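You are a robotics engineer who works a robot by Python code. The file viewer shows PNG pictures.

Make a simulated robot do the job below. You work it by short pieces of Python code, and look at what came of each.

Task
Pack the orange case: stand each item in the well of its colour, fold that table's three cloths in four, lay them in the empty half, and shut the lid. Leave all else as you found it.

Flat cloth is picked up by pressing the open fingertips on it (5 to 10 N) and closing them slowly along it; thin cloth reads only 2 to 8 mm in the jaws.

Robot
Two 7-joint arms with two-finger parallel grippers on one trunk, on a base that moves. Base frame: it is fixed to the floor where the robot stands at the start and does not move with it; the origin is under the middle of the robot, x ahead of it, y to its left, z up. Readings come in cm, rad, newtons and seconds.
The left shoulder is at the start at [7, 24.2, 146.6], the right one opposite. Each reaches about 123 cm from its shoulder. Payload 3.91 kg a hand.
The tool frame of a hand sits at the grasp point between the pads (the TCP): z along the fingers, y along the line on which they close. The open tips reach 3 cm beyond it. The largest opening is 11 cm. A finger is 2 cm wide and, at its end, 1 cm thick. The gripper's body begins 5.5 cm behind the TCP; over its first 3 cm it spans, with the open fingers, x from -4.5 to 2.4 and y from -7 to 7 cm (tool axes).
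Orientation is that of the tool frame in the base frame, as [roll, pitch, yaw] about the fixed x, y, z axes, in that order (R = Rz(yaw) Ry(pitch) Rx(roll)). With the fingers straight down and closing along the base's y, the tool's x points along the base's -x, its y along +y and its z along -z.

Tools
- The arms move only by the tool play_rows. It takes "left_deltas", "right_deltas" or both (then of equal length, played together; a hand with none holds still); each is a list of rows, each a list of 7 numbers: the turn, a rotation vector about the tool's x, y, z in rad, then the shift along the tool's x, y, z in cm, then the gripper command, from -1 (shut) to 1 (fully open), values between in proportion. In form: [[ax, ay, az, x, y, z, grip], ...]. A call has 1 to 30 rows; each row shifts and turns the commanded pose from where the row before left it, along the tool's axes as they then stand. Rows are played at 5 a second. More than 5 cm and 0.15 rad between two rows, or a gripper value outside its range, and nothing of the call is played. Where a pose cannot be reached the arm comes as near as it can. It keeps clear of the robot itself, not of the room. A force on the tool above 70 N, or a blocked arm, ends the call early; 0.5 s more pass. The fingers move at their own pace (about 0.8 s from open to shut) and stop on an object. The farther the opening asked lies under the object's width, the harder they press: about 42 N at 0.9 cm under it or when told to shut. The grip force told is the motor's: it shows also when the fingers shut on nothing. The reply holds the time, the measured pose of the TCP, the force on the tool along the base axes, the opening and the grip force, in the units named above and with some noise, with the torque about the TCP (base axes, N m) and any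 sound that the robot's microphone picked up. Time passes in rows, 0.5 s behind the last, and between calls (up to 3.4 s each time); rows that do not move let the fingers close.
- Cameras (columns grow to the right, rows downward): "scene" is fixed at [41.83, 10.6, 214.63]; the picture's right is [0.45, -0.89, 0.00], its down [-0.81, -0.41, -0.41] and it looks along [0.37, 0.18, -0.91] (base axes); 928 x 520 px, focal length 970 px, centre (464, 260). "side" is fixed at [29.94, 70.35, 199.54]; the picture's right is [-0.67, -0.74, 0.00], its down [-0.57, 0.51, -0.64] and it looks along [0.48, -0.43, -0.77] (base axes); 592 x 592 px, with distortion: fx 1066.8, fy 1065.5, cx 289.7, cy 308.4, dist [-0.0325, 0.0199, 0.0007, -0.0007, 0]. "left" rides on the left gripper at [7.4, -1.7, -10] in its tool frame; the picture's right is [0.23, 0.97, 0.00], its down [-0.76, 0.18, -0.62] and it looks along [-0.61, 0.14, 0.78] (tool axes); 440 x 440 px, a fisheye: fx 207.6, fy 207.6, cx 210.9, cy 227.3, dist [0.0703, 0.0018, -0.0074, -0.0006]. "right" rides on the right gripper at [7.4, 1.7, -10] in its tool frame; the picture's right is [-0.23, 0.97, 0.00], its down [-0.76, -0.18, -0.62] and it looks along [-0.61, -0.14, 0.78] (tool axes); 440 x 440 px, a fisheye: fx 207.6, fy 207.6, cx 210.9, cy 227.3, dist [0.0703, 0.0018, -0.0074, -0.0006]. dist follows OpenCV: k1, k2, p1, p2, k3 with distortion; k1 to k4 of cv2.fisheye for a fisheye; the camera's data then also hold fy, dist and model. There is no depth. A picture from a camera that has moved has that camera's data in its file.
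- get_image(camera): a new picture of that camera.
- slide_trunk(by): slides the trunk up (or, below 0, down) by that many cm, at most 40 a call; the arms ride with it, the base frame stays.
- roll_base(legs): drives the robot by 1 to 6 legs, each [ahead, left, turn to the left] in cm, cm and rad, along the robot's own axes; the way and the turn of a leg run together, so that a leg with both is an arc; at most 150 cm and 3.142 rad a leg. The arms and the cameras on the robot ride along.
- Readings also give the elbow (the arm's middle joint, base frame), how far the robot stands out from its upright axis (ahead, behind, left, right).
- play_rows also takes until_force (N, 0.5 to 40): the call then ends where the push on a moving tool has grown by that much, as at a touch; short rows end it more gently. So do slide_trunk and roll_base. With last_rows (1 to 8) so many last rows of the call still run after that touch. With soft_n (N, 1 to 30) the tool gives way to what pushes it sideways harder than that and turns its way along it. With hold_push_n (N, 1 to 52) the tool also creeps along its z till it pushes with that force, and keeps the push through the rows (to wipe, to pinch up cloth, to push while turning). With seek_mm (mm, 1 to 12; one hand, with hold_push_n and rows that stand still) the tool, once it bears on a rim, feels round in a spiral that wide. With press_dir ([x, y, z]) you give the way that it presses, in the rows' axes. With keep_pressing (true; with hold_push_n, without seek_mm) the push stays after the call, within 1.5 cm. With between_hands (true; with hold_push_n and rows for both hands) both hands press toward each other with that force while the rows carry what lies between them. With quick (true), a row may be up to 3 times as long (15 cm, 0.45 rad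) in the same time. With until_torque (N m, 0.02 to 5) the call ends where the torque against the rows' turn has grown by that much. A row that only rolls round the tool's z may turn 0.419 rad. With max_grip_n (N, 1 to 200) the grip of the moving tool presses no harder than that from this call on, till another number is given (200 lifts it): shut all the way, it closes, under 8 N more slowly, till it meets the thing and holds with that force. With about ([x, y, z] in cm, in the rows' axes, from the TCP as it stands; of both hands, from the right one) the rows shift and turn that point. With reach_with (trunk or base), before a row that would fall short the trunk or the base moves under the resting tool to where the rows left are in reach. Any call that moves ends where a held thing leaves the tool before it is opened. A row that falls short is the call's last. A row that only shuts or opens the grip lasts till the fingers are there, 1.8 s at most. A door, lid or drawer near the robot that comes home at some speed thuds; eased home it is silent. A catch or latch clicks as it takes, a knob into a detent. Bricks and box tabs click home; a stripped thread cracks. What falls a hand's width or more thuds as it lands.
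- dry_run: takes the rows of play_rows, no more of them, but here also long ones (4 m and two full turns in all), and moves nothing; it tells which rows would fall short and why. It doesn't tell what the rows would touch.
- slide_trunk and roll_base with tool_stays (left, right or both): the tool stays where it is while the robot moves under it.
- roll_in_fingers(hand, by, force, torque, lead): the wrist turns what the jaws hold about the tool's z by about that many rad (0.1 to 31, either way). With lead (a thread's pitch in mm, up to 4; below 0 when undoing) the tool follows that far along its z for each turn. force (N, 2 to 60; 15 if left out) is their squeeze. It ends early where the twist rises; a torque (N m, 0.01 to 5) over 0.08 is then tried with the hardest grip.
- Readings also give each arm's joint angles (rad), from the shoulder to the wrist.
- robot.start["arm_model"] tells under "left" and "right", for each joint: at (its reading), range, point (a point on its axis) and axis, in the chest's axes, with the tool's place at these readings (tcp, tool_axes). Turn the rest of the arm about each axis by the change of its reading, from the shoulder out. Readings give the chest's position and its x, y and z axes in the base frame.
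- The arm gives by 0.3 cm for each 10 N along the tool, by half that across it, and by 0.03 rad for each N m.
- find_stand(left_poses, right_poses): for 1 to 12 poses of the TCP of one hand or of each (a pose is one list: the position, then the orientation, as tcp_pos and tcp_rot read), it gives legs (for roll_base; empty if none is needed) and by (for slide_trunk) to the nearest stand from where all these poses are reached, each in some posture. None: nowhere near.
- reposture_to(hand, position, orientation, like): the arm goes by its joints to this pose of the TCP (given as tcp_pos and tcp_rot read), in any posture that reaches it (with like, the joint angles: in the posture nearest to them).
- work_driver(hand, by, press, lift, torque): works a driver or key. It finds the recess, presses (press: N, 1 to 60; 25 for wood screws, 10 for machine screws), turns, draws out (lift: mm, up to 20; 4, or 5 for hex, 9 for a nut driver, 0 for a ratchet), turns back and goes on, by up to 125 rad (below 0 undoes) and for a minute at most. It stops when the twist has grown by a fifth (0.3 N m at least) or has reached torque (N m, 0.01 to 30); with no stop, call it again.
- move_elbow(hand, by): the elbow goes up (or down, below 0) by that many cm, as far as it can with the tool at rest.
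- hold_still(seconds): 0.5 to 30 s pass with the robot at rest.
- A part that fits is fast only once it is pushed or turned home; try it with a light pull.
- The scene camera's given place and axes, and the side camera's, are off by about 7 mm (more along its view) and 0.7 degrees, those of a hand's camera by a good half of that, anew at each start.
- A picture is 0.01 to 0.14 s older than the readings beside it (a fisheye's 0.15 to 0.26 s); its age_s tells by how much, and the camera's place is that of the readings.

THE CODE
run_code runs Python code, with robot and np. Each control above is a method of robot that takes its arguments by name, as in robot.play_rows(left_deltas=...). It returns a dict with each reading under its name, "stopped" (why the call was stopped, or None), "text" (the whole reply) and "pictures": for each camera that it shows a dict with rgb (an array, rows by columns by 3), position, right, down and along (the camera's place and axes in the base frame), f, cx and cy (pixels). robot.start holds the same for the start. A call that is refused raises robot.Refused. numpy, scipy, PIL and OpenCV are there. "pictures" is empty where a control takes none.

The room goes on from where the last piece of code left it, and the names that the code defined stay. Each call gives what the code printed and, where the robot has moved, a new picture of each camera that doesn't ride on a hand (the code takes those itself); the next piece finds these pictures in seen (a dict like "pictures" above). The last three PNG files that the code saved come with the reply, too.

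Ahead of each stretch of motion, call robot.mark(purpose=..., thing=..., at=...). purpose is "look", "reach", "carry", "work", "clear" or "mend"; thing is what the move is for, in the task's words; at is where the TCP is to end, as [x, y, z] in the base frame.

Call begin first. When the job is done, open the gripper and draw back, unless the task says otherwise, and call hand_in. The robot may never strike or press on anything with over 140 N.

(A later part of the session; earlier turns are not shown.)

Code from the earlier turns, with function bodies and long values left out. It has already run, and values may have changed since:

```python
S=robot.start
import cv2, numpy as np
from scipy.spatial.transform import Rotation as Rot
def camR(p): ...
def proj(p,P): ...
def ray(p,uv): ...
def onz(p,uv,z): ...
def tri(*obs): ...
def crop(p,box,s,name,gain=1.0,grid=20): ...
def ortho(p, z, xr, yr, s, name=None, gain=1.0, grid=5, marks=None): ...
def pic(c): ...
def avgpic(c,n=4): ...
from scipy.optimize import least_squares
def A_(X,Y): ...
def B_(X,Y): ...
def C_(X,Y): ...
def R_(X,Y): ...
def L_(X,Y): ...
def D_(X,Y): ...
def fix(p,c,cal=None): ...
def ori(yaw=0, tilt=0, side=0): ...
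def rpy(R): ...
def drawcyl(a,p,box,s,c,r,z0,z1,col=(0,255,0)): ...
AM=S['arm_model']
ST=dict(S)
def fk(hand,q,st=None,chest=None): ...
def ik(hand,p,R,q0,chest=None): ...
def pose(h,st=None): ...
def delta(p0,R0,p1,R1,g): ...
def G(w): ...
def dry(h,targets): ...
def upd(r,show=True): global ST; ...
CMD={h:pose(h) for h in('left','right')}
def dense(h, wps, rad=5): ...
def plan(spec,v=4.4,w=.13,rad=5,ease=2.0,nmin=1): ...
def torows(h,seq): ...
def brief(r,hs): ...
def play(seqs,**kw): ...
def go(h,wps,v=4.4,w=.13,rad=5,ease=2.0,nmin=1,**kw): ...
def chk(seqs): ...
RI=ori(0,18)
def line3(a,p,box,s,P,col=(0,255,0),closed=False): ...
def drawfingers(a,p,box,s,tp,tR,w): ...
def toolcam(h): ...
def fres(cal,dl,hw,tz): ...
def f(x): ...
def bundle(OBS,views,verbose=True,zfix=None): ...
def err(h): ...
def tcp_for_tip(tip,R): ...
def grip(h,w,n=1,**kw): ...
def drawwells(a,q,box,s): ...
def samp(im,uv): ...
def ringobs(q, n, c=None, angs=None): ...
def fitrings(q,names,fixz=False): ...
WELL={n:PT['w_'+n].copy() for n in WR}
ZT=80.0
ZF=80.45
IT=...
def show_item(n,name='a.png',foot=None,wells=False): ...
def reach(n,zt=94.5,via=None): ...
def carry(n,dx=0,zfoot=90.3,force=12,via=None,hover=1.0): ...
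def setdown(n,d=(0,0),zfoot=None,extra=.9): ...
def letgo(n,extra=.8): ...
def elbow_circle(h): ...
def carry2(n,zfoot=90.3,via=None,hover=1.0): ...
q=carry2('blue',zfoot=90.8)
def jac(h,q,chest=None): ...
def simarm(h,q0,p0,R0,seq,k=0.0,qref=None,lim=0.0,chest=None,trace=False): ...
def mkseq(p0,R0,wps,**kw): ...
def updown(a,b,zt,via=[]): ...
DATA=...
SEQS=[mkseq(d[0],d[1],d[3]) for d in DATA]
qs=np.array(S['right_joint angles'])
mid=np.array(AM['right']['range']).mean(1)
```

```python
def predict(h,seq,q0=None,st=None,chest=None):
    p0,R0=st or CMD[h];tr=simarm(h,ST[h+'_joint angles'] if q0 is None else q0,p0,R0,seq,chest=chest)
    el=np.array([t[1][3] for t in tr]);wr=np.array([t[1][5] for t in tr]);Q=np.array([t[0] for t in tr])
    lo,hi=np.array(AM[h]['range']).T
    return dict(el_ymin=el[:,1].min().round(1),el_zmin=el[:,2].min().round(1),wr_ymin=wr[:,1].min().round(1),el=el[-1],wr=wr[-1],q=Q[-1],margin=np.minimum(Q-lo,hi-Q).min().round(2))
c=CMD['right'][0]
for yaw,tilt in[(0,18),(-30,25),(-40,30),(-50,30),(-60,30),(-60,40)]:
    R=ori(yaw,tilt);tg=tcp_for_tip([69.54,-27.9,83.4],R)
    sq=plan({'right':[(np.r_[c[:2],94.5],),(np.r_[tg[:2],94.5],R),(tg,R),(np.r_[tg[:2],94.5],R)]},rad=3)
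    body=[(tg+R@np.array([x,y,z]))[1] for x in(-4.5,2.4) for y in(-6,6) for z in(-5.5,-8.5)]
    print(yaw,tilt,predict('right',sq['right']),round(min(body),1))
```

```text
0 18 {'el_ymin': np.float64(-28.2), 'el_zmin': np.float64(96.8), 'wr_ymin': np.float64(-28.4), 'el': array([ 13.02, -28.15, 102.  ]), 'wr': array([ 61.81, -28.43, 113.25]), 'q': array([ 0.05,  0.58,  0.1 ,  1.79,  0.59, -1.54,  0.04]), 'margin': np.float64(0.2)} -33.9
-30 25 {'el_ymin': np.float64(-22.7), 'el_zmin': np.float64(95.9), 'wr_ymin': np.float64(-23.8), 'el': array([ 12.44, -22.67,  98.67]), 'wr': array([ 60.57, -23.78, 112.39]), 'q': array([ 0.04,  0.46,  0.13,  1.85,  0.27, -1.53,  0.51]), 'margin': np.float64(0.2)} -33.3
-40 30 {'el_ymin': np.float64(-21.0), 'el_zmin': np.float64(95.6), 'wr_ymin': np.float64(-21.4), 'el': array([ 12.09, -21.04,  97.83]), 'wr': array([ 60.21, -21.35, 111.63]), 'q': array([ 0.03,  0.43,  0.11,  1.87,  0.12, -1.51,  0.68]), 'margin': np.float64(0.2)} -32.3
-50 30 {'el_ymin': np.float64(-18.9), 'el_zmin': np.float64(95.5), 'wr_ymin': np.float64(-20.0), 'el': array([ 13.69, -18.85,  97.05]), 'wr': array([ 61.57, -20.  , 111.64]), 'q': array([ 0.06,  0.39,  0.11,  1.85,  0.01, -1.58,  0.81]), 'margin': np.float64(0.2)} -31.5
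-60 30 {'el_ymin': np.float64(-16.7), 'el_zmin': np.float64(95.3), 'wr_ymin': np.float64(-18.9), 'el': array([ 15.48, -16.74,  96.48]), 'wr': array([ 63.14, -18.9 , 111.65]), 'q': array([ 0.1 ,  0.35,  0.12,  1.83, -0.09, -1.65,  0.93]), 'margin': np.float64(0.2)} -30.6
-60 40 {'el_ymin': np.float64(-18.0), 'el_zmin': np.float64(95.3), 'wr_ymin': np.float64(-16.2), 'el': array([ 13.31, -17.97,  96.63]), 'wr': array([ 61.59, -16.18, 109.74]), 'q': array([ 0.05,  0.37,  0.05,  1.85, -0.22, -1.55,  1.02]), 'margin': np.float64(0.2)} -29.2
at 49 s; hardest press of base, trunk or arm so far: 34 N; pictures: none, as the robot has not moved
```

```python
def reach(n,zt=94.5,via=None):
    it=IT[n];R=it['R'];tl=R[:2,2]/-R[2,2]
    tg=tcp_for_tip(np.r_[it['p']+.7*tl,ZT+it['tip']],R);e=err('right');wd=2*it['r']+1.7
    c=CMD['right'][0]
    wps=[(np.r_[c[:2],zt],None,None)]+(via or [])+[(np.r_[(tg-e)[:2],zt],R,wd),(tg-e,R,wd)]
    sq=plan({'right':wps},rad=[3]+[12]*len(via or [])+[3],ease=2.5);pr=predict('right',sq['right']);print(len(sq['right']),chk(sq),pr)
    assert pr['el_ymin']>-24
    robot.mark(purpose='reach',thing=it['name'],at=tg.tolist())
    return play(sq)
IT['grey']['R']=ori(-50,25)
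r=reach('grey');q=show_item('grey')
```

```text
23 every row is in reach {'el_ymin': np.float64(-17.8), 'el_zmin': np.float64(95.6), 'wr_ymin': np.float64(-21.5), 'el': array([ 13.67, -16.89,  96.26]), 'wr': array([ 62.9 , -21.48, 104.09]), 'q': array([ 0.06,  0.35,  0.12,  1.7 ,  0.04, -1.48,  0.79]), 'margin': np.float64(0.2)}
right pos [ 68.77 -27.07  86.11] err [-0.2   0.03 -0.07] rot err [ 0.03 -0.   -0.1 ] F [0.9, -0.9, -0.5] open 4.03 gF 0.0 elbow [13.7, -16.7, 96.0] q [0.059, 0.342, 0.115, 1.705, 0.03, -1.482, 0.792]
  stopped: None ['t: 55.0', "right joints allow a turn about the tool's z of: [1.745, -4.712]", 'hardest press of base, trunk or arm so far: 34 N', 'stops so far: 1'] chest z 146.47
at 55 s; hardest press of base, trunk or arm so far: 34 N; pictures: scene, side, a.png
```

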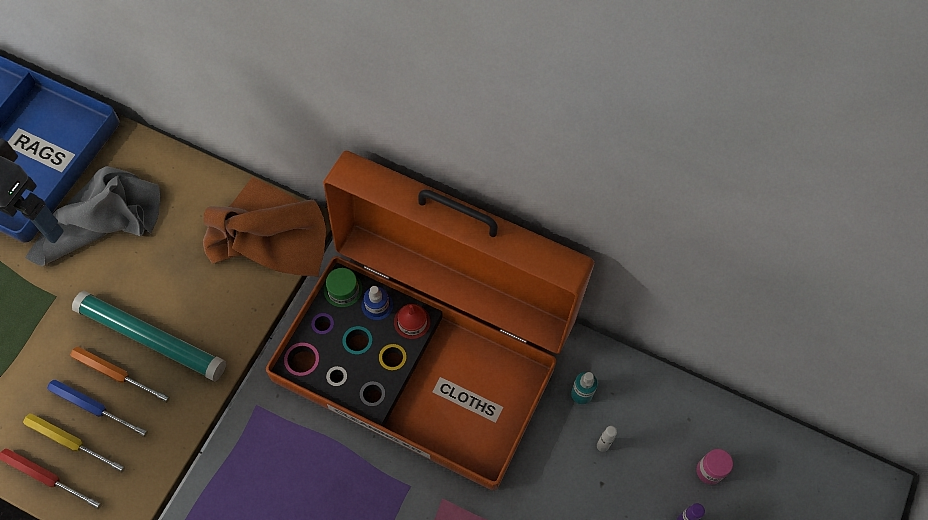

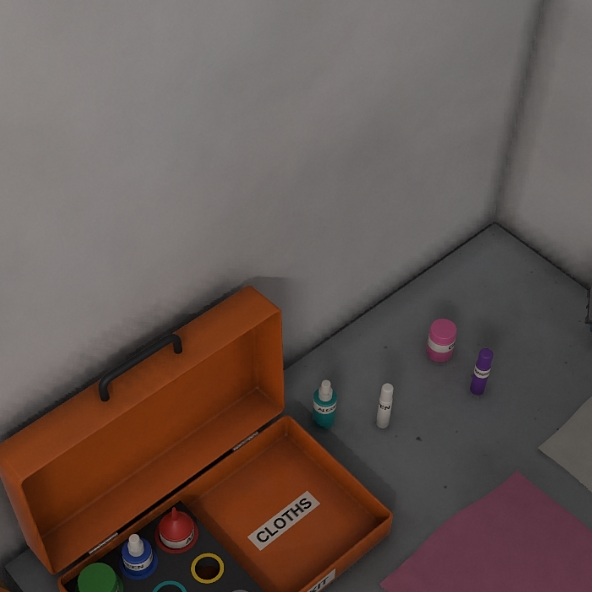

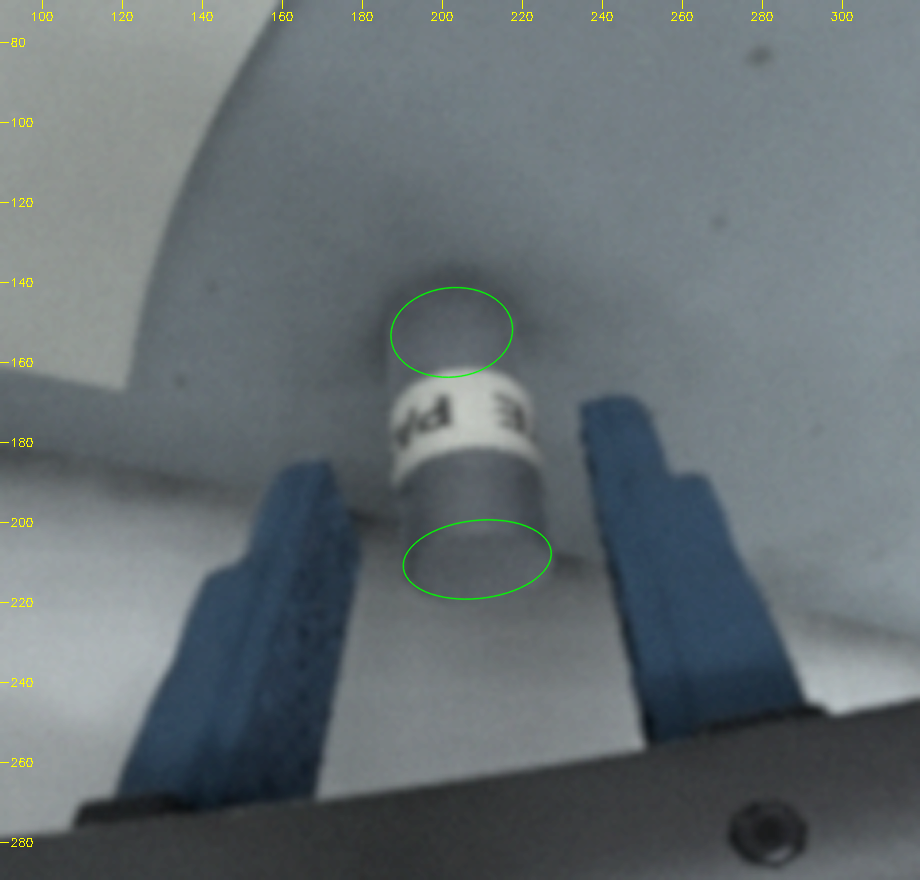

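```python
def carry(n,dx=0,Rp=None,zfoot=90.5,force=12,via=None,hover=1.0):
    it=IT[n]
    grip('right',0,max_grip_n=force)
    p=pose('right')[0];R=it['R'];ot=R.T@(p-np.r_[it['p'],ZT]);ot[1]=0
    if Rp is not None: it['R']=R=Rp
    it['off']=off=R@ot-[dx,0,0]
    w=WELL[n];e=err('right');hov=np.array([w[0],w[1],82.9+hover])+off-e;zt=zfoot+off[2];c=CMD['right'][0]
    wps=[(np.r_[c[:2],zt],None,None)]+[(np.r_[v[:2],zt],R,0) for v in via or []]+[(np.r_[hov[:2],zt],R,0),(hov,R,0)]
    sq=plan({'right':wps},rad=[2.5]+[12]*len(via or [])+[2.5],ease=2.5);pr=predict('right',sq['right']);print(len(sq['right']),chk(sq),pr)
    assert pr['el_ymin']>-25
    robot.mark(purpose='carry',thing=it['name'],at=(np.array([w[0],w[1],ZF])+off).tolist())
    r=play(sq)
    return show_item(n,'a.png',pose('right')[0]-off,True)
q=carry('grey',Rp=ori(0,25),zfoot=88.5)
d=fitrings(q,['yellow','teal','white','purple','pink'])
```

```text
right pos [ 68.8  -27.03  86.17] err [-0.17  0.07 -0.01] rot err [-0.19  0.08 -0.2 ] F [0.6, -1.0, -0.2] open 2.27 gF 10.4 elbow [13.7, -16.7, 96.0] q [0.059, 0.342, 0.113, 1.705, 0.026, -1.484, 0.792]
  stopped: None ['t: 56.5', "right joints allow a turn about the tool's z of: [1.745, -4.712]", 'hardest press of base, trunk or arm so far: 34 N', 'stops so far: 1'] chest z 146.46
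20 every row is in reach {'el_ymin': np.float64(-17.9), 'el_zmin': np.float64(94.2), 'wr_ymin': np.float64(-21.2), 'el': array([24.65,  7.27, 95.69]), 'wr': array([ 62.58,  37.7 , 107.6 ]), 'q': array([ 0.28, -0.06, -0.65,  1.62, -0.15, -1.53,  0.65]), 'margin': np.float64(0.32)}
right pos [71.67 37.93 89.89] err [-0.02  0.01 -0.19] rot err [ 0.02  0.19 -0.37] F [0.3, -1.0, -0.2] open 2.27 gF 10.3 elbow [24.8, 7.3, 95.7] q [0.283, -0.059, -0.646, 1.627, -0.141, -1.536, 0.648]
  stopped: None ['t: 61.0', "right joints allow a turn about the tool's z of: [0.175, -5.061]", 'hardest press of base, trunk or arm so far: 34 N', 'stops so far: 1'] chest z 146.5
shift [0.06 0.02 0.08] {'teal': (48, 0.0), 'white': (48, -0.02), 'purple': (48, 0.02), 'pink': (47, -0.05)} rms 0.034
at 61 s; hardest press of base, trunk or arm so far: 34 N; pictures: scene, side, a.png
```

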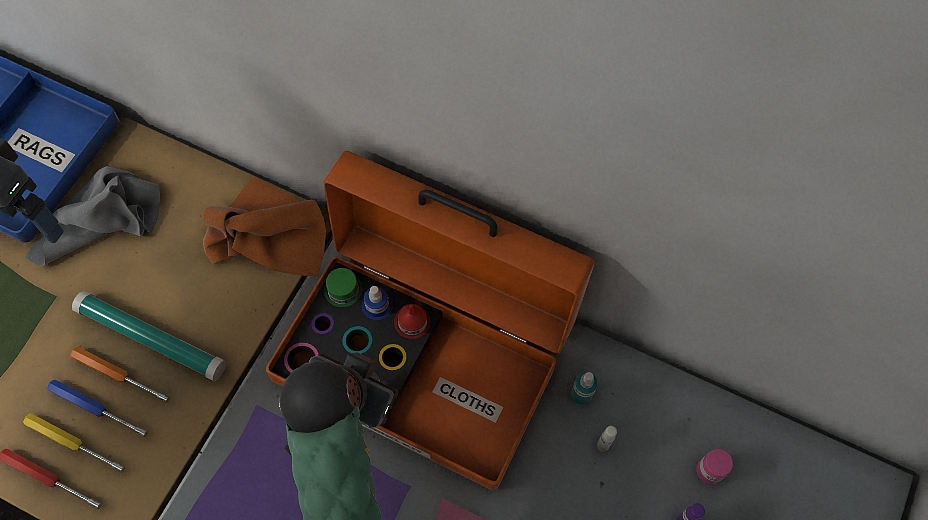

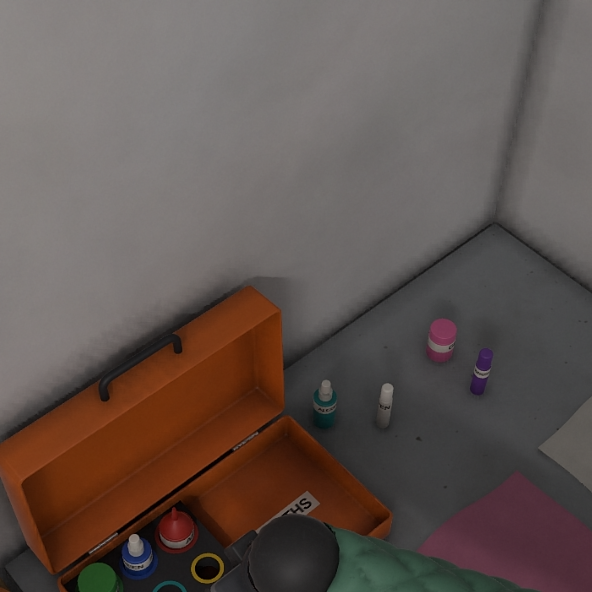

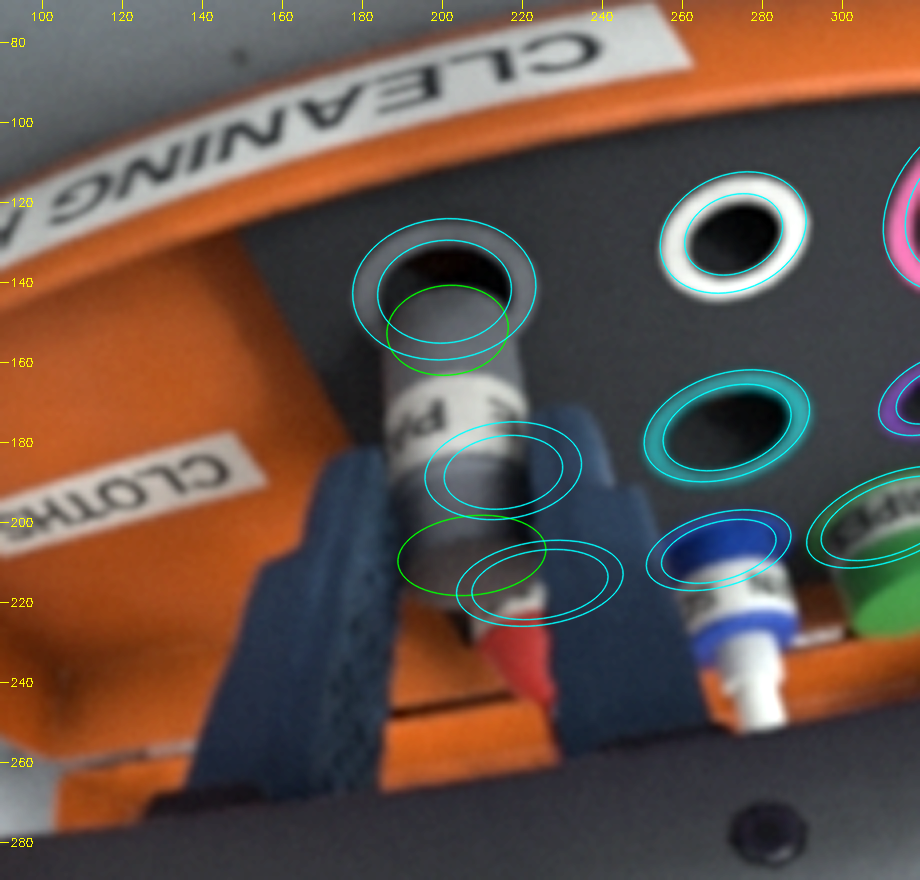

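```python
r=setdown('grey',d=(.0,0),zfoot=80.45)
if (pose('right')[0]-IT['grey']['off'])[2]<81.0:
    letgo('grey',.8)
    r=reach('pink');q=show_item('pink')
```

```text
right pos [71.53 38.01 86.66] err [-0.01  0.03 -0.15] rot err [ 0.02  0.19 -0.37] F [0.6, -1.8, 0.5] open 2.27 gF 10.0 elbow [24.1, 7.2, 95.4] q [0.267, -0.058, -0.649, 1.58, -0.15, -1.477, 0.658]
  stopped: stopped in row 6 (right hand): the force on the tool changed by as much as was asked; the commanded pose now lies on the row's line, as far along as the tool got ['t: 63.2', "right joints allow a turn about the tool's z of: [0.175, -5.061]", 'hardest press of base, trunk or arm so far: 34 N', 'stops so far: 1', "stopped in row 6 (right hand): the force on the tool changed by as much as was asked; the commanded pose now lies on the row's line, as far along as the tool got"] chest z 146.5
foot [72.67 38.01 80.49]
right pos [71.51 37.97 86.68] err [-0.02 -0.04  0.02] rot err [ 0.02 -0.21  0.1 ] F [0.3, -1.1, -0.3] open 3.08 gF 0.1 elbow [24.0, 7.0, 95.4] q [0.265, -0.054, -0.651, 1.585, -0.148, -1.47, 0.653]
  stopped: None ['t: 64.2', "right joints allow a turn about the tool's z of: [0.175, -5.061]", 'hardest press of base, trunk or arm so far: 34 N', 'stops so far: 1'] chest z 146.5
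17 every row is in reach {'el_ymin': np.float64(-14.6), 'el_zmin': np.float64(95.5), 'wr_ymin': np.float64(-8.9), 'el': array([ 32.08, -14.05, 101.46]), 'wr': array([ 81.63,  -8.86, 106.38]), 'q': array([ 0.44,  0.31, -0.21,  1.36,  0.37, -1.66,  0.13]), 'margin': np.float64(0.22)}
right pos [84.11 -8.46 86.8 ] err [ 0.07 -0.05  0.13] rot err [-0.32 -0.13  0.3 ] F [0.2, 0.2, -0.3] open 5.49 gF 0.1 elbow [32.4, -13.9, 101.3] q [0.44, 0.309, -0.208, 1.358, 0.36, -1.663, 0.126]
  stopped: None ['t: 68.0', "right joints allow a turn about the tool's z of: [3.142, -3.491]", 'hardest press of base, trunk or arm so far: 34 N', 'stops so far: 1'] chest z 146.52
at 68 s; hardest press of base, trunk or arm so far: 34 N; pictures: scene, side, b.png, a.png
```

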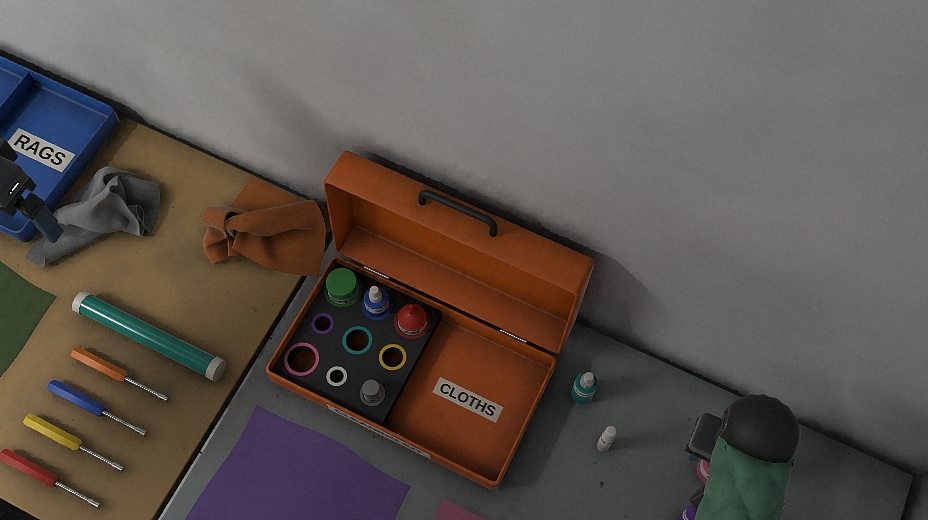

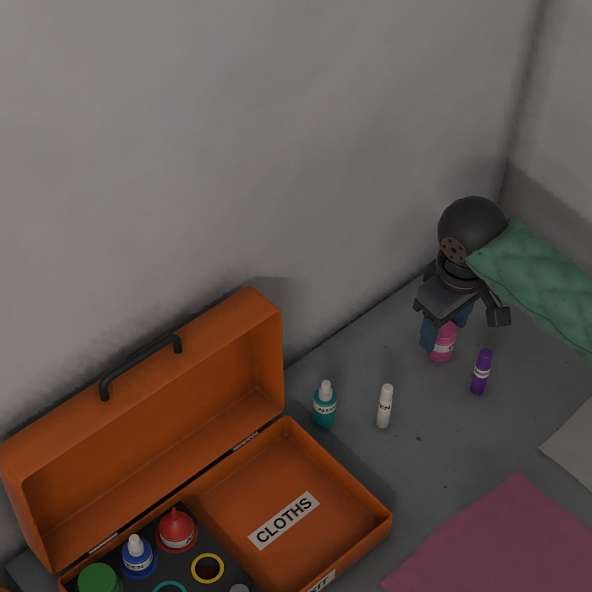

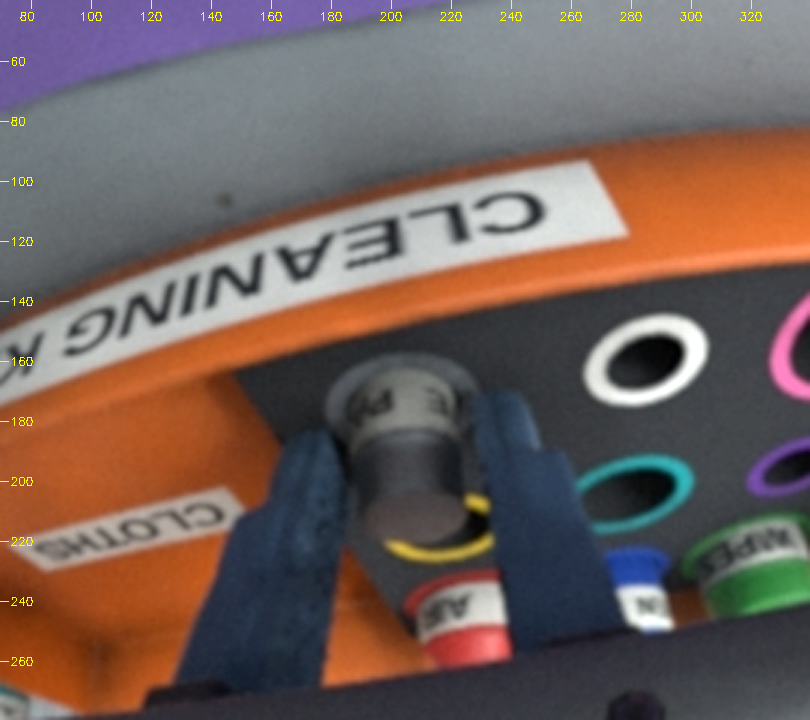

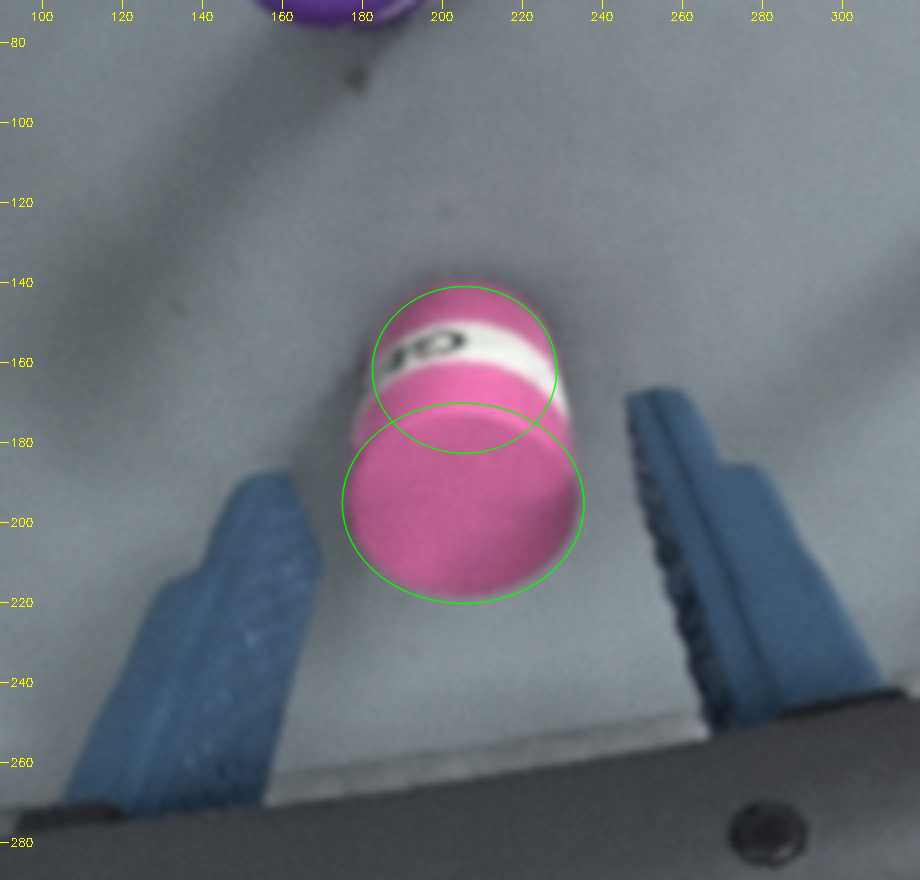

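```python
q=carry('pink',dx=-.03)
d=fitrings(q,['yellow','teal','white','purple'])
```

```text
right pos [84.1  -8.42 86.85] err [ 0.06 -0.01  0.18] rot err [-0.38 -0.13  0.29] F [0.3, -0.1, 0.0] open 3.64 gF 10.6 elbow [32.4, -13.9, 101.3] q [0.44, 0.309, -0.209, 1.36, 0.356, -1.663, 0.126]
  stopped: None ['t: 69.5', "right joints allow a turn about the tool's z of: [3.142, -3.491]", 'hardest press of base, trunk or arm so far: 34 N', 'stops so far: 1'] chest z 146.52
20 every row is in reach {'el_ymin': np.float64(-15.0), 'el_zmin': np.float64(99.4), 'wr_ymin': np.float64(-8.8), 'el': array([ 32.29,  17.61, 101.43]), 'wr': array([ 70.27,  48.97, 110.37]), 'q': array([ 0.45, -0.26, -0.64,  1.31,  0.02, -1.76,  0.68]), 'margin': np.float64(0.07)}
right pos [72.44 49.16 90.68] err [-0.09 -0.17  0.11] rot err [-0.02 -0.01  0.2 ] F [0.5, -0.3, -0.3] open 3.64 gF 10.5 elbow [36.0, 13.0, 102.2] q [0.527, -0.159, -0.78, 1.326, 0.213, -1.749, 0.808]
  stopped: None ['t: 74.5', "right joints allow a turn about the tool's z of: [0.175, -4.363]", 'hardest press of base, trunk or arm so far: 34 N', 'stops so far: 1'] chest z 146.55
shift [ 0.01 -0.14  0.06] {'yellow': (35, -0.01), 'white': (48, -0.01)} rms 0.015
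at 75 s; hardest press of base, trunk or arm so far: 34 N; pictures: scene, side, a.png
```

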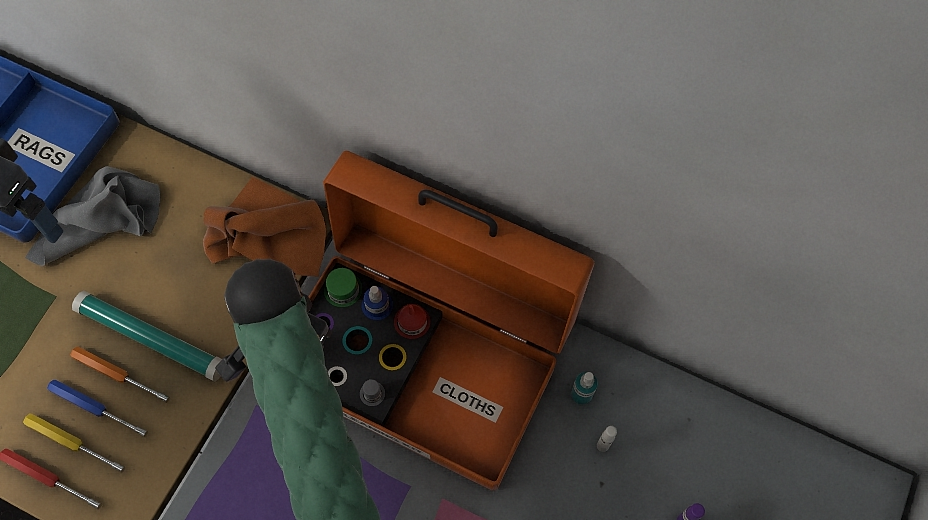

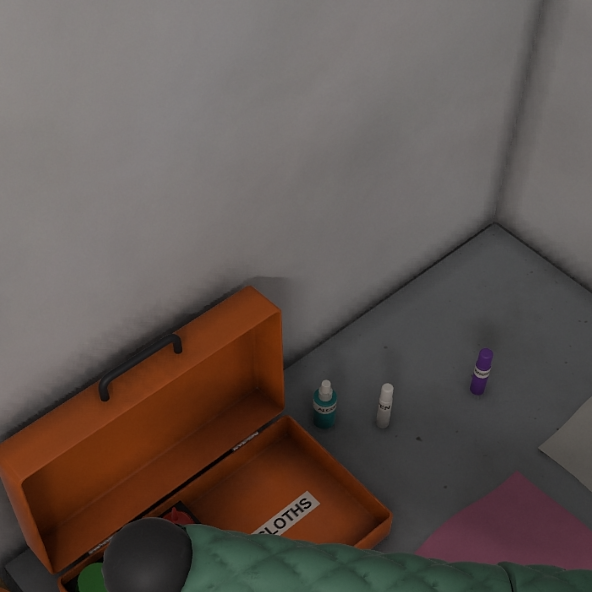

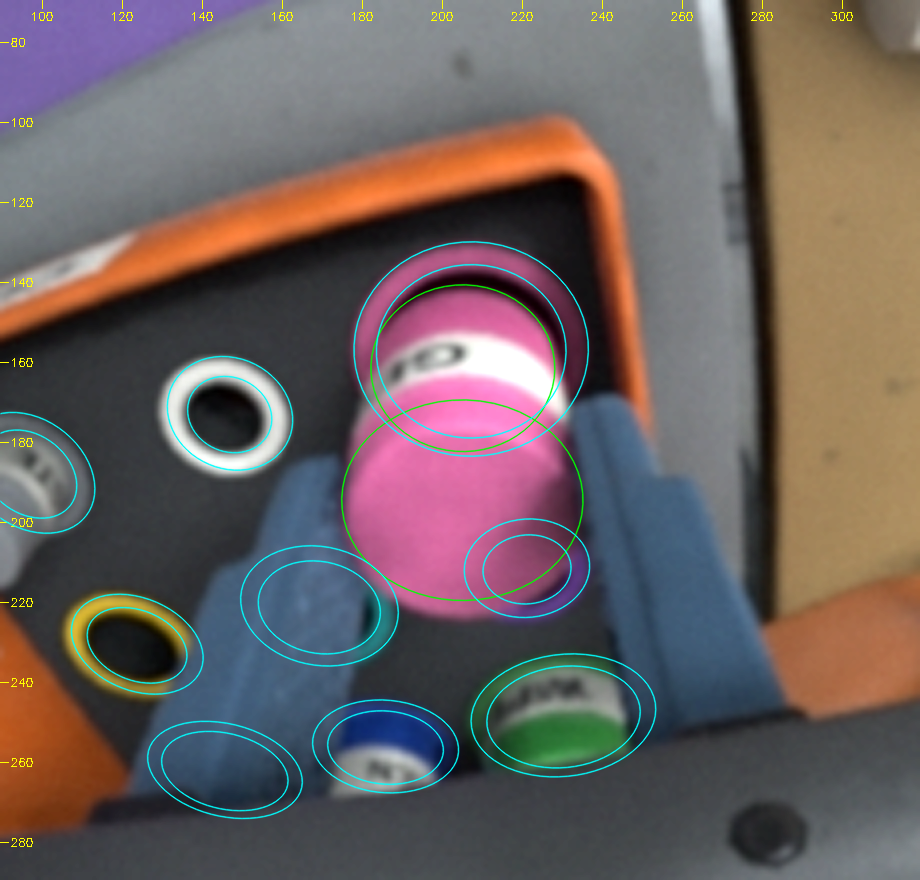

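```python
from scipy.optimize import brentq
it=IT['pink'];p=avgpic('right',4);q=fix(p,'right');ft=pose('right')[0]-it['off']
col=p['rgb'][:,203:209].astype(float).mean(1)
print([(v,col[v].round().astype(int).tolist()) for v in list(range(136,182,2))+list(range(218,230))])
crop(p,(160,120,260,240),8,'a.png',1.3,10)
def row(xl,zl,d=(0,0,0)):
    c,s=np.cos(d[2]),np.sin(d[2]);return proj(q,ft+[d[0]+c*xl+s*zl,0,d[1]-s*xl+c*zl])[0,1]
pre=[139.7,149.3,159.8,172,218.7];now=[140.6,152.5,164,177,224];xl=[-1.83,-1.83,-1.83,-1.75,1.8]
zl=[brentq(lambda z:row(x,z)-v,-2,8) for x,v in zip(xl,pre)];print(zl)
s=least_squares(lambda d:np.r_[[row(x,z,d)-v for x,z,v in zip(xl,zl,now)],d[1]/.3],[0,0,0]);print(s.x[:2],np.degrees(s.x[2]),s.fun)
```

```text
[(136, [84, 42, 62]), (138, [32, 10, 20]), (140, [12, 0, 4]), (142, [57, 25, 40]), (144, [100, 49, 74]), (146, [108, 50, 78]), (148, [113, 52, 82]), (150, [117, 55, 85]), (152, [122, 76, 97]), (154, [138, 125, 128]), (156, [113, 113, 111]), (158, [96, 98, 96]), (160, [123, 124, 122]), (162, [149, 136, 141]), (164, [144, 94, 118]), (166, [148, 75, 113]), (168, [144, 69, 108]), (170, [145, 70, 109]), (172, [147, 70, 110]), (174, [149, 73, 113]), (176, [152, 79, 118]), (178, [135, 68, 103]), (180, [128, 62, 95]), (218, [103, 50, 76]), (219, [103, 51, 77]), (220, [102, 50, 76]), (221, [102, 51, 76]), (222, [97, 51, 74]), (223, [84, 47, 65]), (224, [64, 39, 52]), (225, [44, 32, 40]), (226, [33, 30, 34]), (227, [30, 31, 33]), (228, [29, 31, 33]), (229, [29, 31, 33])]
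[-0.5144996608295013, 1.5915409119416202, 3.413616675031043, 4.943999738438342, 5.007482728498006]
[0.01 0.34] 1.6183007818121178 [ 0.67 -0.42 -0.08  0.5  -0.82  1.14]
at 75 s; hardest press of base, trunk or arm so far: 34 N; pictures: a.png
```

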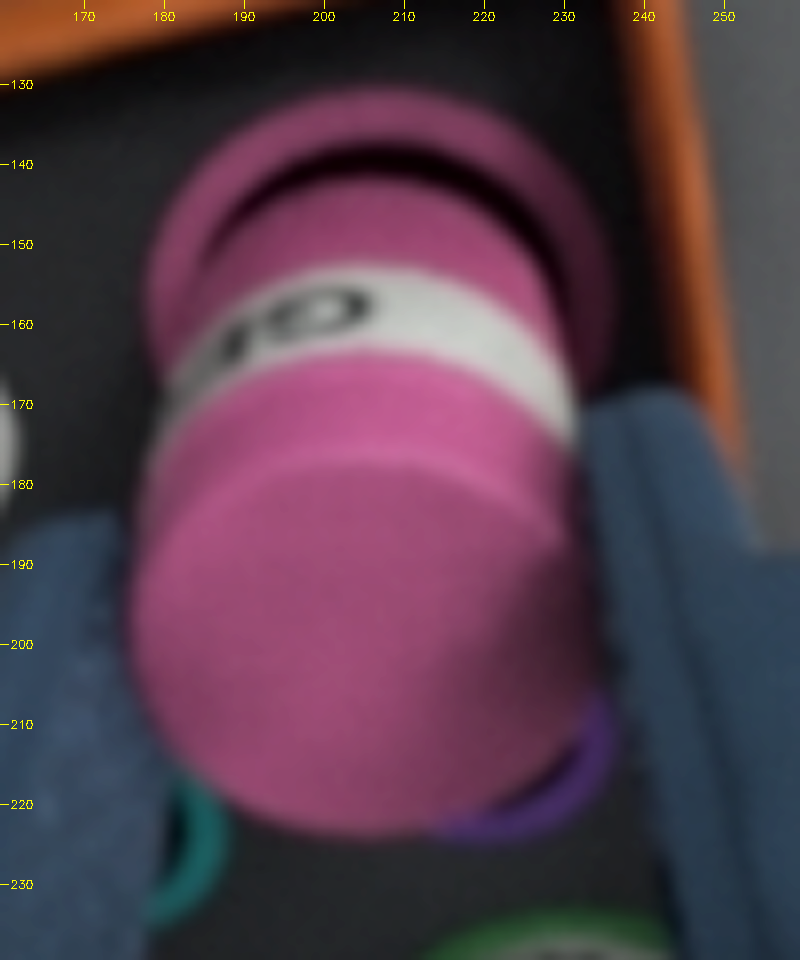

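```python
r=setdown('pink',d=(-.1,-.1),zfoot=80.85)
if (pose('right')[0]-IT['pink']['off'])[2]<81.3: letgo('pink',.7)
```

```text
right pos [72.49 49.24 87.71] err [-0.09 -0.16  0.12] rot err [ 0.21 -0.12  0.34] F [0.2, 2.3, 0.0] open 3.64 gF 10.2 elbow [35.4, 13.1, 101.9] q [0.517, -0.161, -0.784, 1.279, 0.206, -1.693, 0.801]
  stopped: None ['t: 76.2', "right joints allow a turn about the tool's z of: [0.175, -4.363]", 'hardest press of base, trunk or arm so far: 34 N', 'stops so far: 1'] chest z 146.55
foot [72.54 49.24 80.86]
right pos [72.52 49.28 87.71] err [-0.06 -0.12  0.12] rot err [-0.09 -0.13  0.31] F [0.1, -0.1, 0.0] open 4.34 gF 0.2 elbow [35.5, 13.1, 101.9] q [0.518, -0.162, -0.785, 1.276, 0.204, -1.695, 0.801]
  stopped: None ['t: 77.0', "right joints allow a turn about the tool's z of: [0.175, -4.363]", 'hardest press of base, trunk or arm so far: 34 N', 'stops so far: 1'] chest z 146.55
at 77 s; hardest press of base, trunk or arm so far: 34 N; pictures: scene, side, b.png
```

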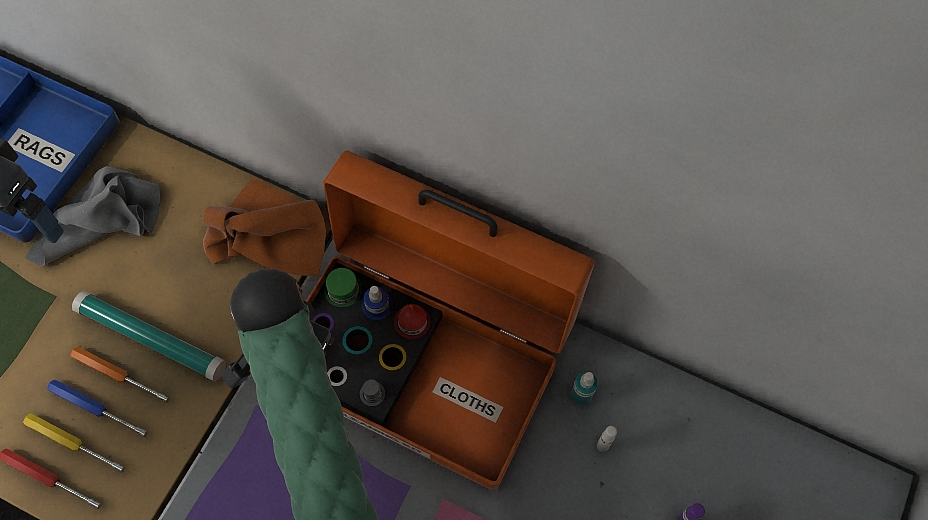

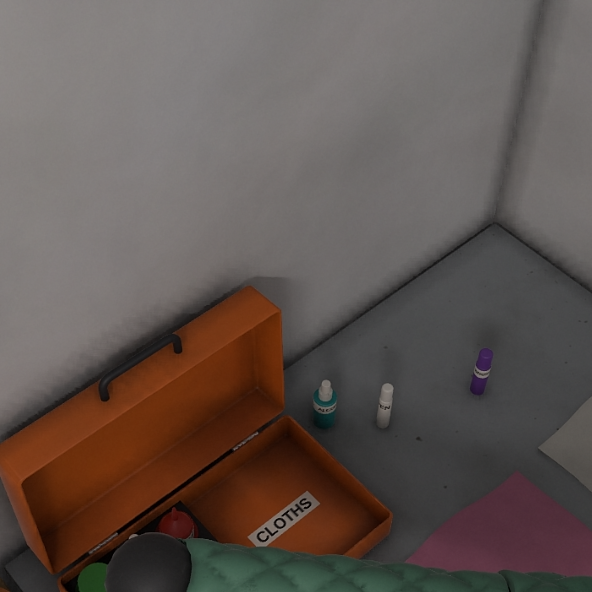

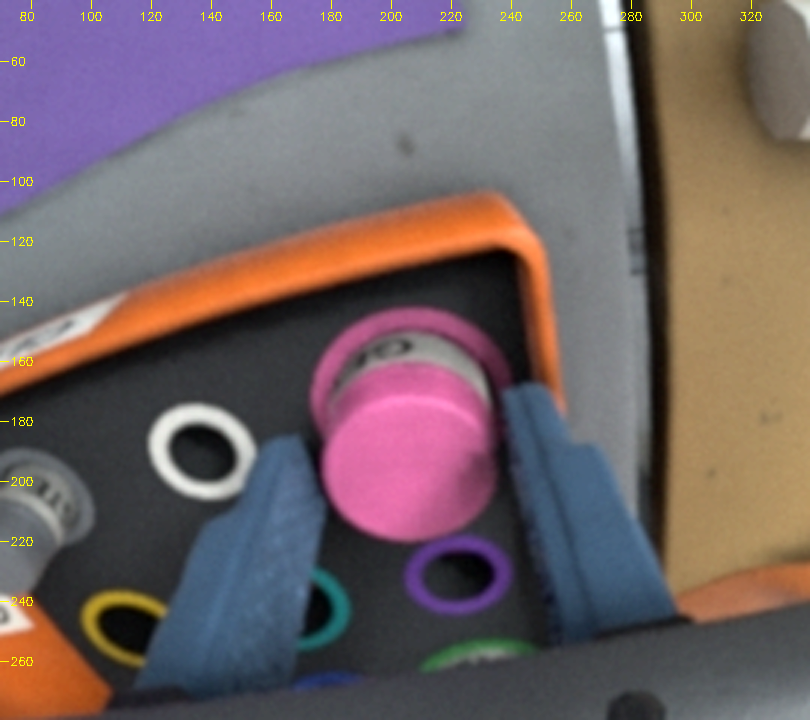

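```python
IT['teal']['R']=ori(20,18)
r=reach('teal');q=show_item('teal')
```

```text
15 every row is in reach {'el_ymin': np.float64(-14.1), 'el_zmin': np.float64(101.8), 'wr_ymin': np.float64(9.1), 'el': array([ 34.75, -13.45, 102.85]), 'wr': array([ 79.39,   9.06, 105.36]), 'q': array([ 0.51,  0.33, -0.6 ,  1.42,  0.49, -1.36,  0.15]), 'margin': np.float64(0.2)}
right pos [85.98 11.5  86.61] err [ 0.07 -0.14  0.17] rot err [0.04 0.15 0.34] F [0.0, -0.6, -0.1] open 4.65 gF 0.0 elbow [35.1, -13.5, 102.8] q [0.513, 0.328, -0.606, 1.415, 0.49, -1.367, 0.157]
  stopped: None ['t: 80.5', "right joints allow a turn about the tool's z of: [2.443, -3.665]", 'hardest press of base, trunk or arm so far: 34 N', 'stops so far: 1'] chest z 146.5
at 80 s; hardest press of base, trunk or arm so far: 34 N; pictures: scene, side, a.png
```

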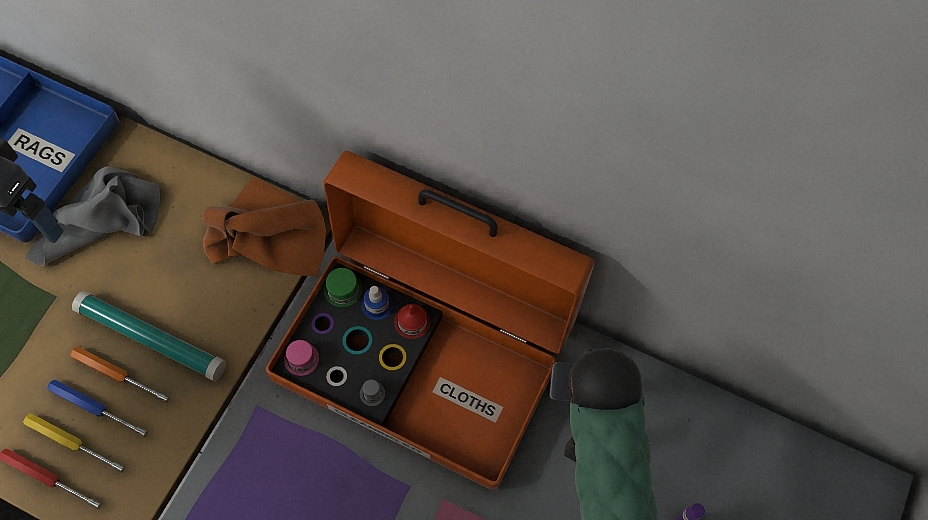

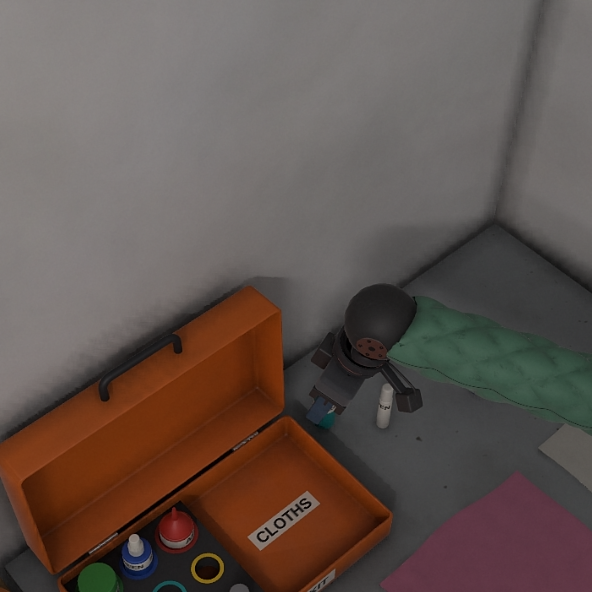

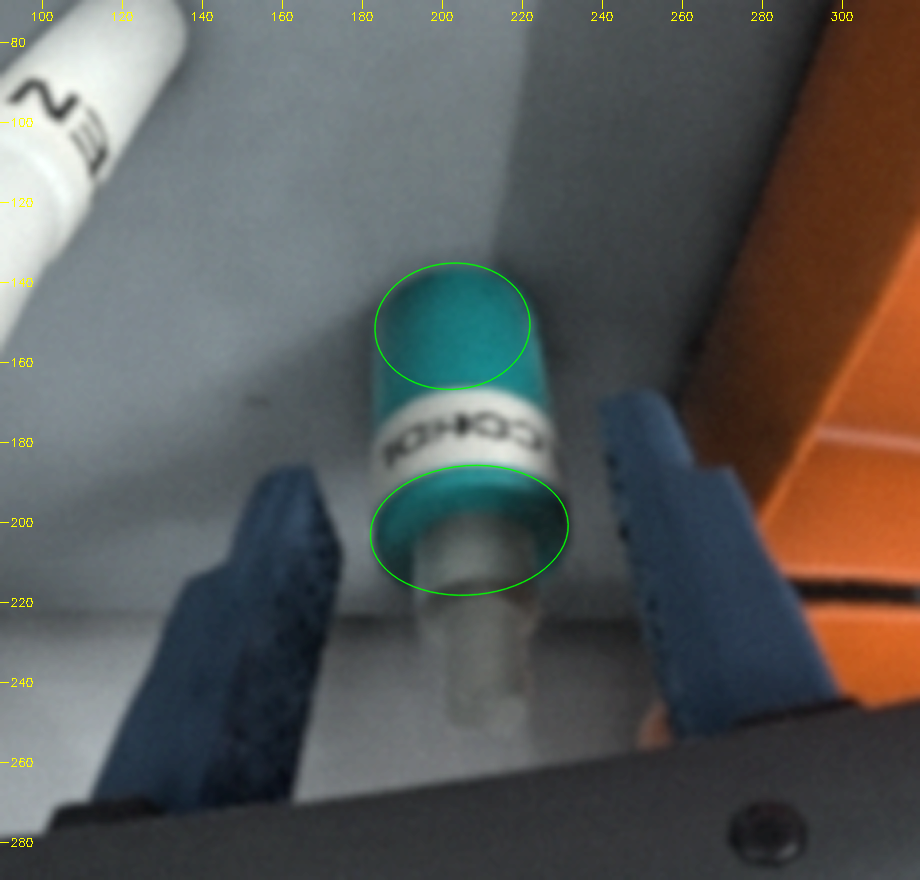

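```python
q=carry('teal',dx=.06,via=[(80.5,20)])
d=fitrings(q,['yellow','white','purple'])
```

```text
right pos [85.96 11.49 86.68] err [ 0.05 -0.15  0.24] rot err [-0.02  0.12  0.32] F [-0.4, -0.4, 1.5] open 2.97 gF 11.3 elbow [35.1, -13.6, 102.9] q [0.513, 0.328, -0.606, 1.417, 0.49, -1.368, 0.157]
  stopped: None ['t: 82.4', "right joints allow a turn about the tool's z of: [2.443, -3.665]", 'hardest press of base, trunk or arm so far: 34 N', 'stops so far: 1'] chest z 146.5
14 every row is in reach {'el_ymin': np.float64(-14.8), 'el_zmin': np.float64(102.0), 'wr_ymin': np.float64(9.0), 'el': array([ 37.58,   5.1 , 102.02]), 'wr': array([ 71.67,  41.02, 109.37]), 'q': array([ 0.56, -0.01, -0.83,  1.4 ,  0.25, -1.5 ,  0.48]), 'margin': np.float64(0.38)}
right pos [77.89 43.52 90.42] err [-0.1  -0.13  0.08] rot err [-0.05 -0.13  0.29] F [0.1, -0.5, -0.5] open 2.97 gF 10.8 elbow [37.3, 5.1, 101.8] q [0.548, -0.01, -0.824, 1.407, 0.244, -1.499, 0.473]
  stopped: None ['t: 85.6', "right joints allow a turn about the tool's z of: [0.873, -4.189]", 'hardest press of base, trunk or arm so far: 34 N', 'stops so far: 1'] chest z 146.52
shift [0.04 0.11 0.01] {'yellow': (48, -0.03), 'white': (48, -0.01), 'purple': (48, 0.01)} rms 0.022
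at 86 s; hardest press of base, trunk or arm so far: 34 N; pictures: scene, side, a.png
```

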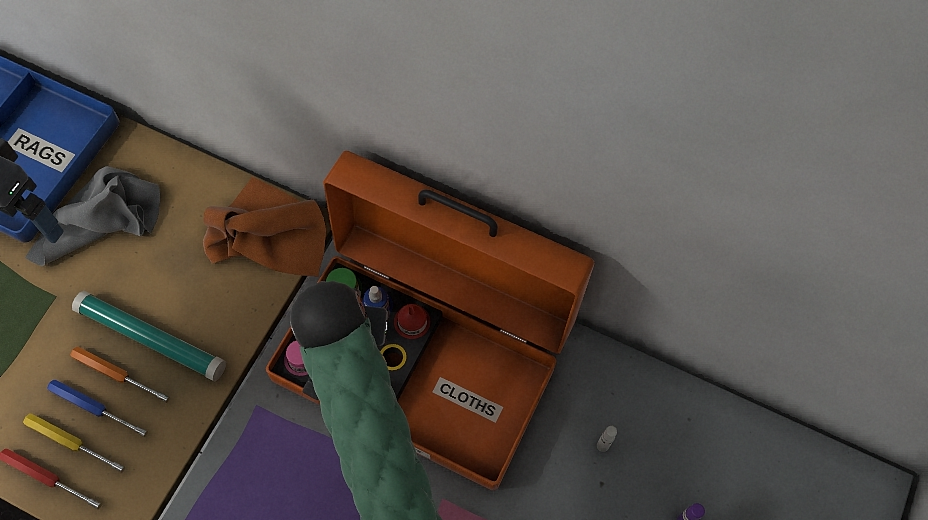

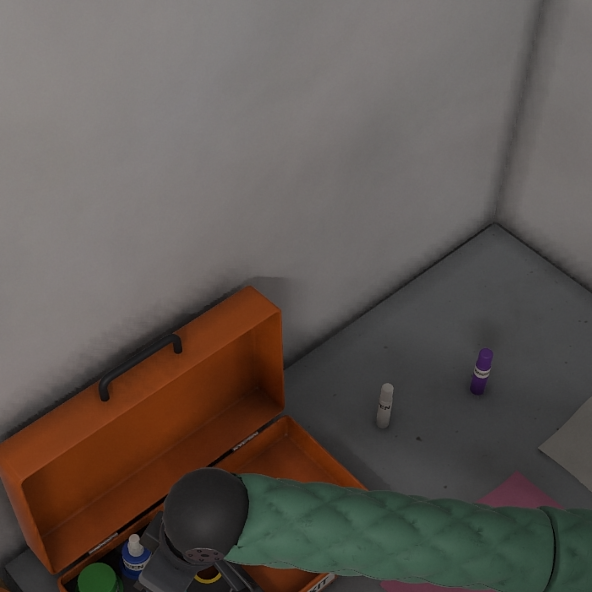

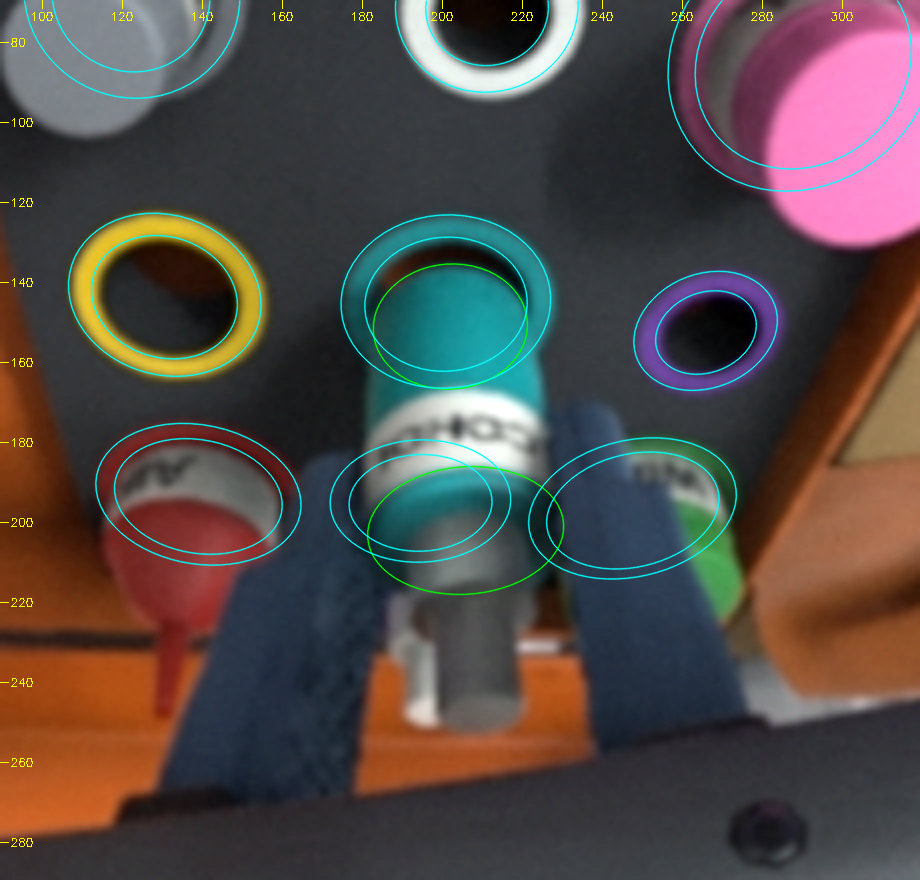

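```python
r=setdown('teal',d=(.02,.08),zfoot=80.45)
if (pose('right')[0]-IT['teal']['off'])[2]<81.0:
    letgo('teal',.8)
    c=CMD['right'][0]
    for yaw in(0,-15,-30):
        R=ori(yaw,18);tg=tcp_for_tip(np.r_[IT['purple']['p'],85.6],R)
        print(yaw,predict('right',plan({'right':[(np.r_[c[:2],94.5],),(np.r_[tg[:2],94.5],R),(tg,R),(np.r_[tg[:2],98],R)]},rad=3)['right']))
```

```text
right pos [78.05 43.51 87.18] err [-0.1  -0.2   0.13] rot err [-0.05 -0.13  0.29] F [-0.1, -0.8, 0.2] open 2.97 gF 11.9 elbow [36.7, 5.4, 101.4] q [0.536, -0.016, -0.829, 1.353, 0.234, -1.44, 0.466]
  stopped: None ['t: 87.4', "right joints allow a turn about the tool's z of: [0.873, -4.189]", 'hardest press of base, trunk or arm so far: 34 N', 'stops so far: 1'] chest z 146.51
foot [78.69 43.72 80.5 ]
right pos [78.06 43.59 87.21] err [-0.09 -0.12  0.16] rot err [-0.15 -0.17  0.25] F [-0.2, -0.6, -0.2] open 3.74 gF 0.1 elbow [36.8, 5.5, 101.4] q [0.536, -0.016, -0.829, 1.351, 0.234, -1.442, 0.466]
  stopped: None ['t: 88.2', "right joints allow a turn about the tool's z of: [0.873, -4.189]", 'hardest press of base, trunk or arm so far: 34 N', 'stops so far: 1'] chest z 146.51
0 {'el_ymin': np.float64(-27.3), 'el_zmin': np.float64(100.3), 'wr_ymin': np.float64(-8.3), 'el': array([ 23.86, -27.31, 104.28]), 'wr': array([ 68.38,  -8.25, 116.96]), 'q': array([ 0.3 ,  0.59, -0.34,  1.84,  0.55, -1.59,  0.43]), 'margin': np.float64(0.39)}
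-15 {'el_ymin': np.float64(-24.2), 'el_zmin': np.float64(99.8), 'wr_ymin': np.float64(-6.5), 'el': array([ 24.11, -24.23, 102.4 ]), 'wr': array([ 68.61,  -6.49, 116.96]), 'q': array([ 0.3 ,  0.53, -0.31,  1.84,  0.42, -1.67,  0.64]), 'margin': np.float64(0.34)}
-30 {'el_ymin': np.float64(-20.9), 'el_zmin': np.float64(99.2), 'wr_ymin': np.float64(-4.8), 'el': array([ 24.69, -20.87, 100.8 ]), 'wr': array([ 69.28,  -4.85, 116.97]), 'q': array([ 0.3 ,  0.45, -0.27,  1.83,  0.3 , -1.75,  0.83]), 'margin': np.float64(0.26)}
at 88 s; hardest press of base, trunk or arm so far: 34 N; pictures: scene, side, b.png
```

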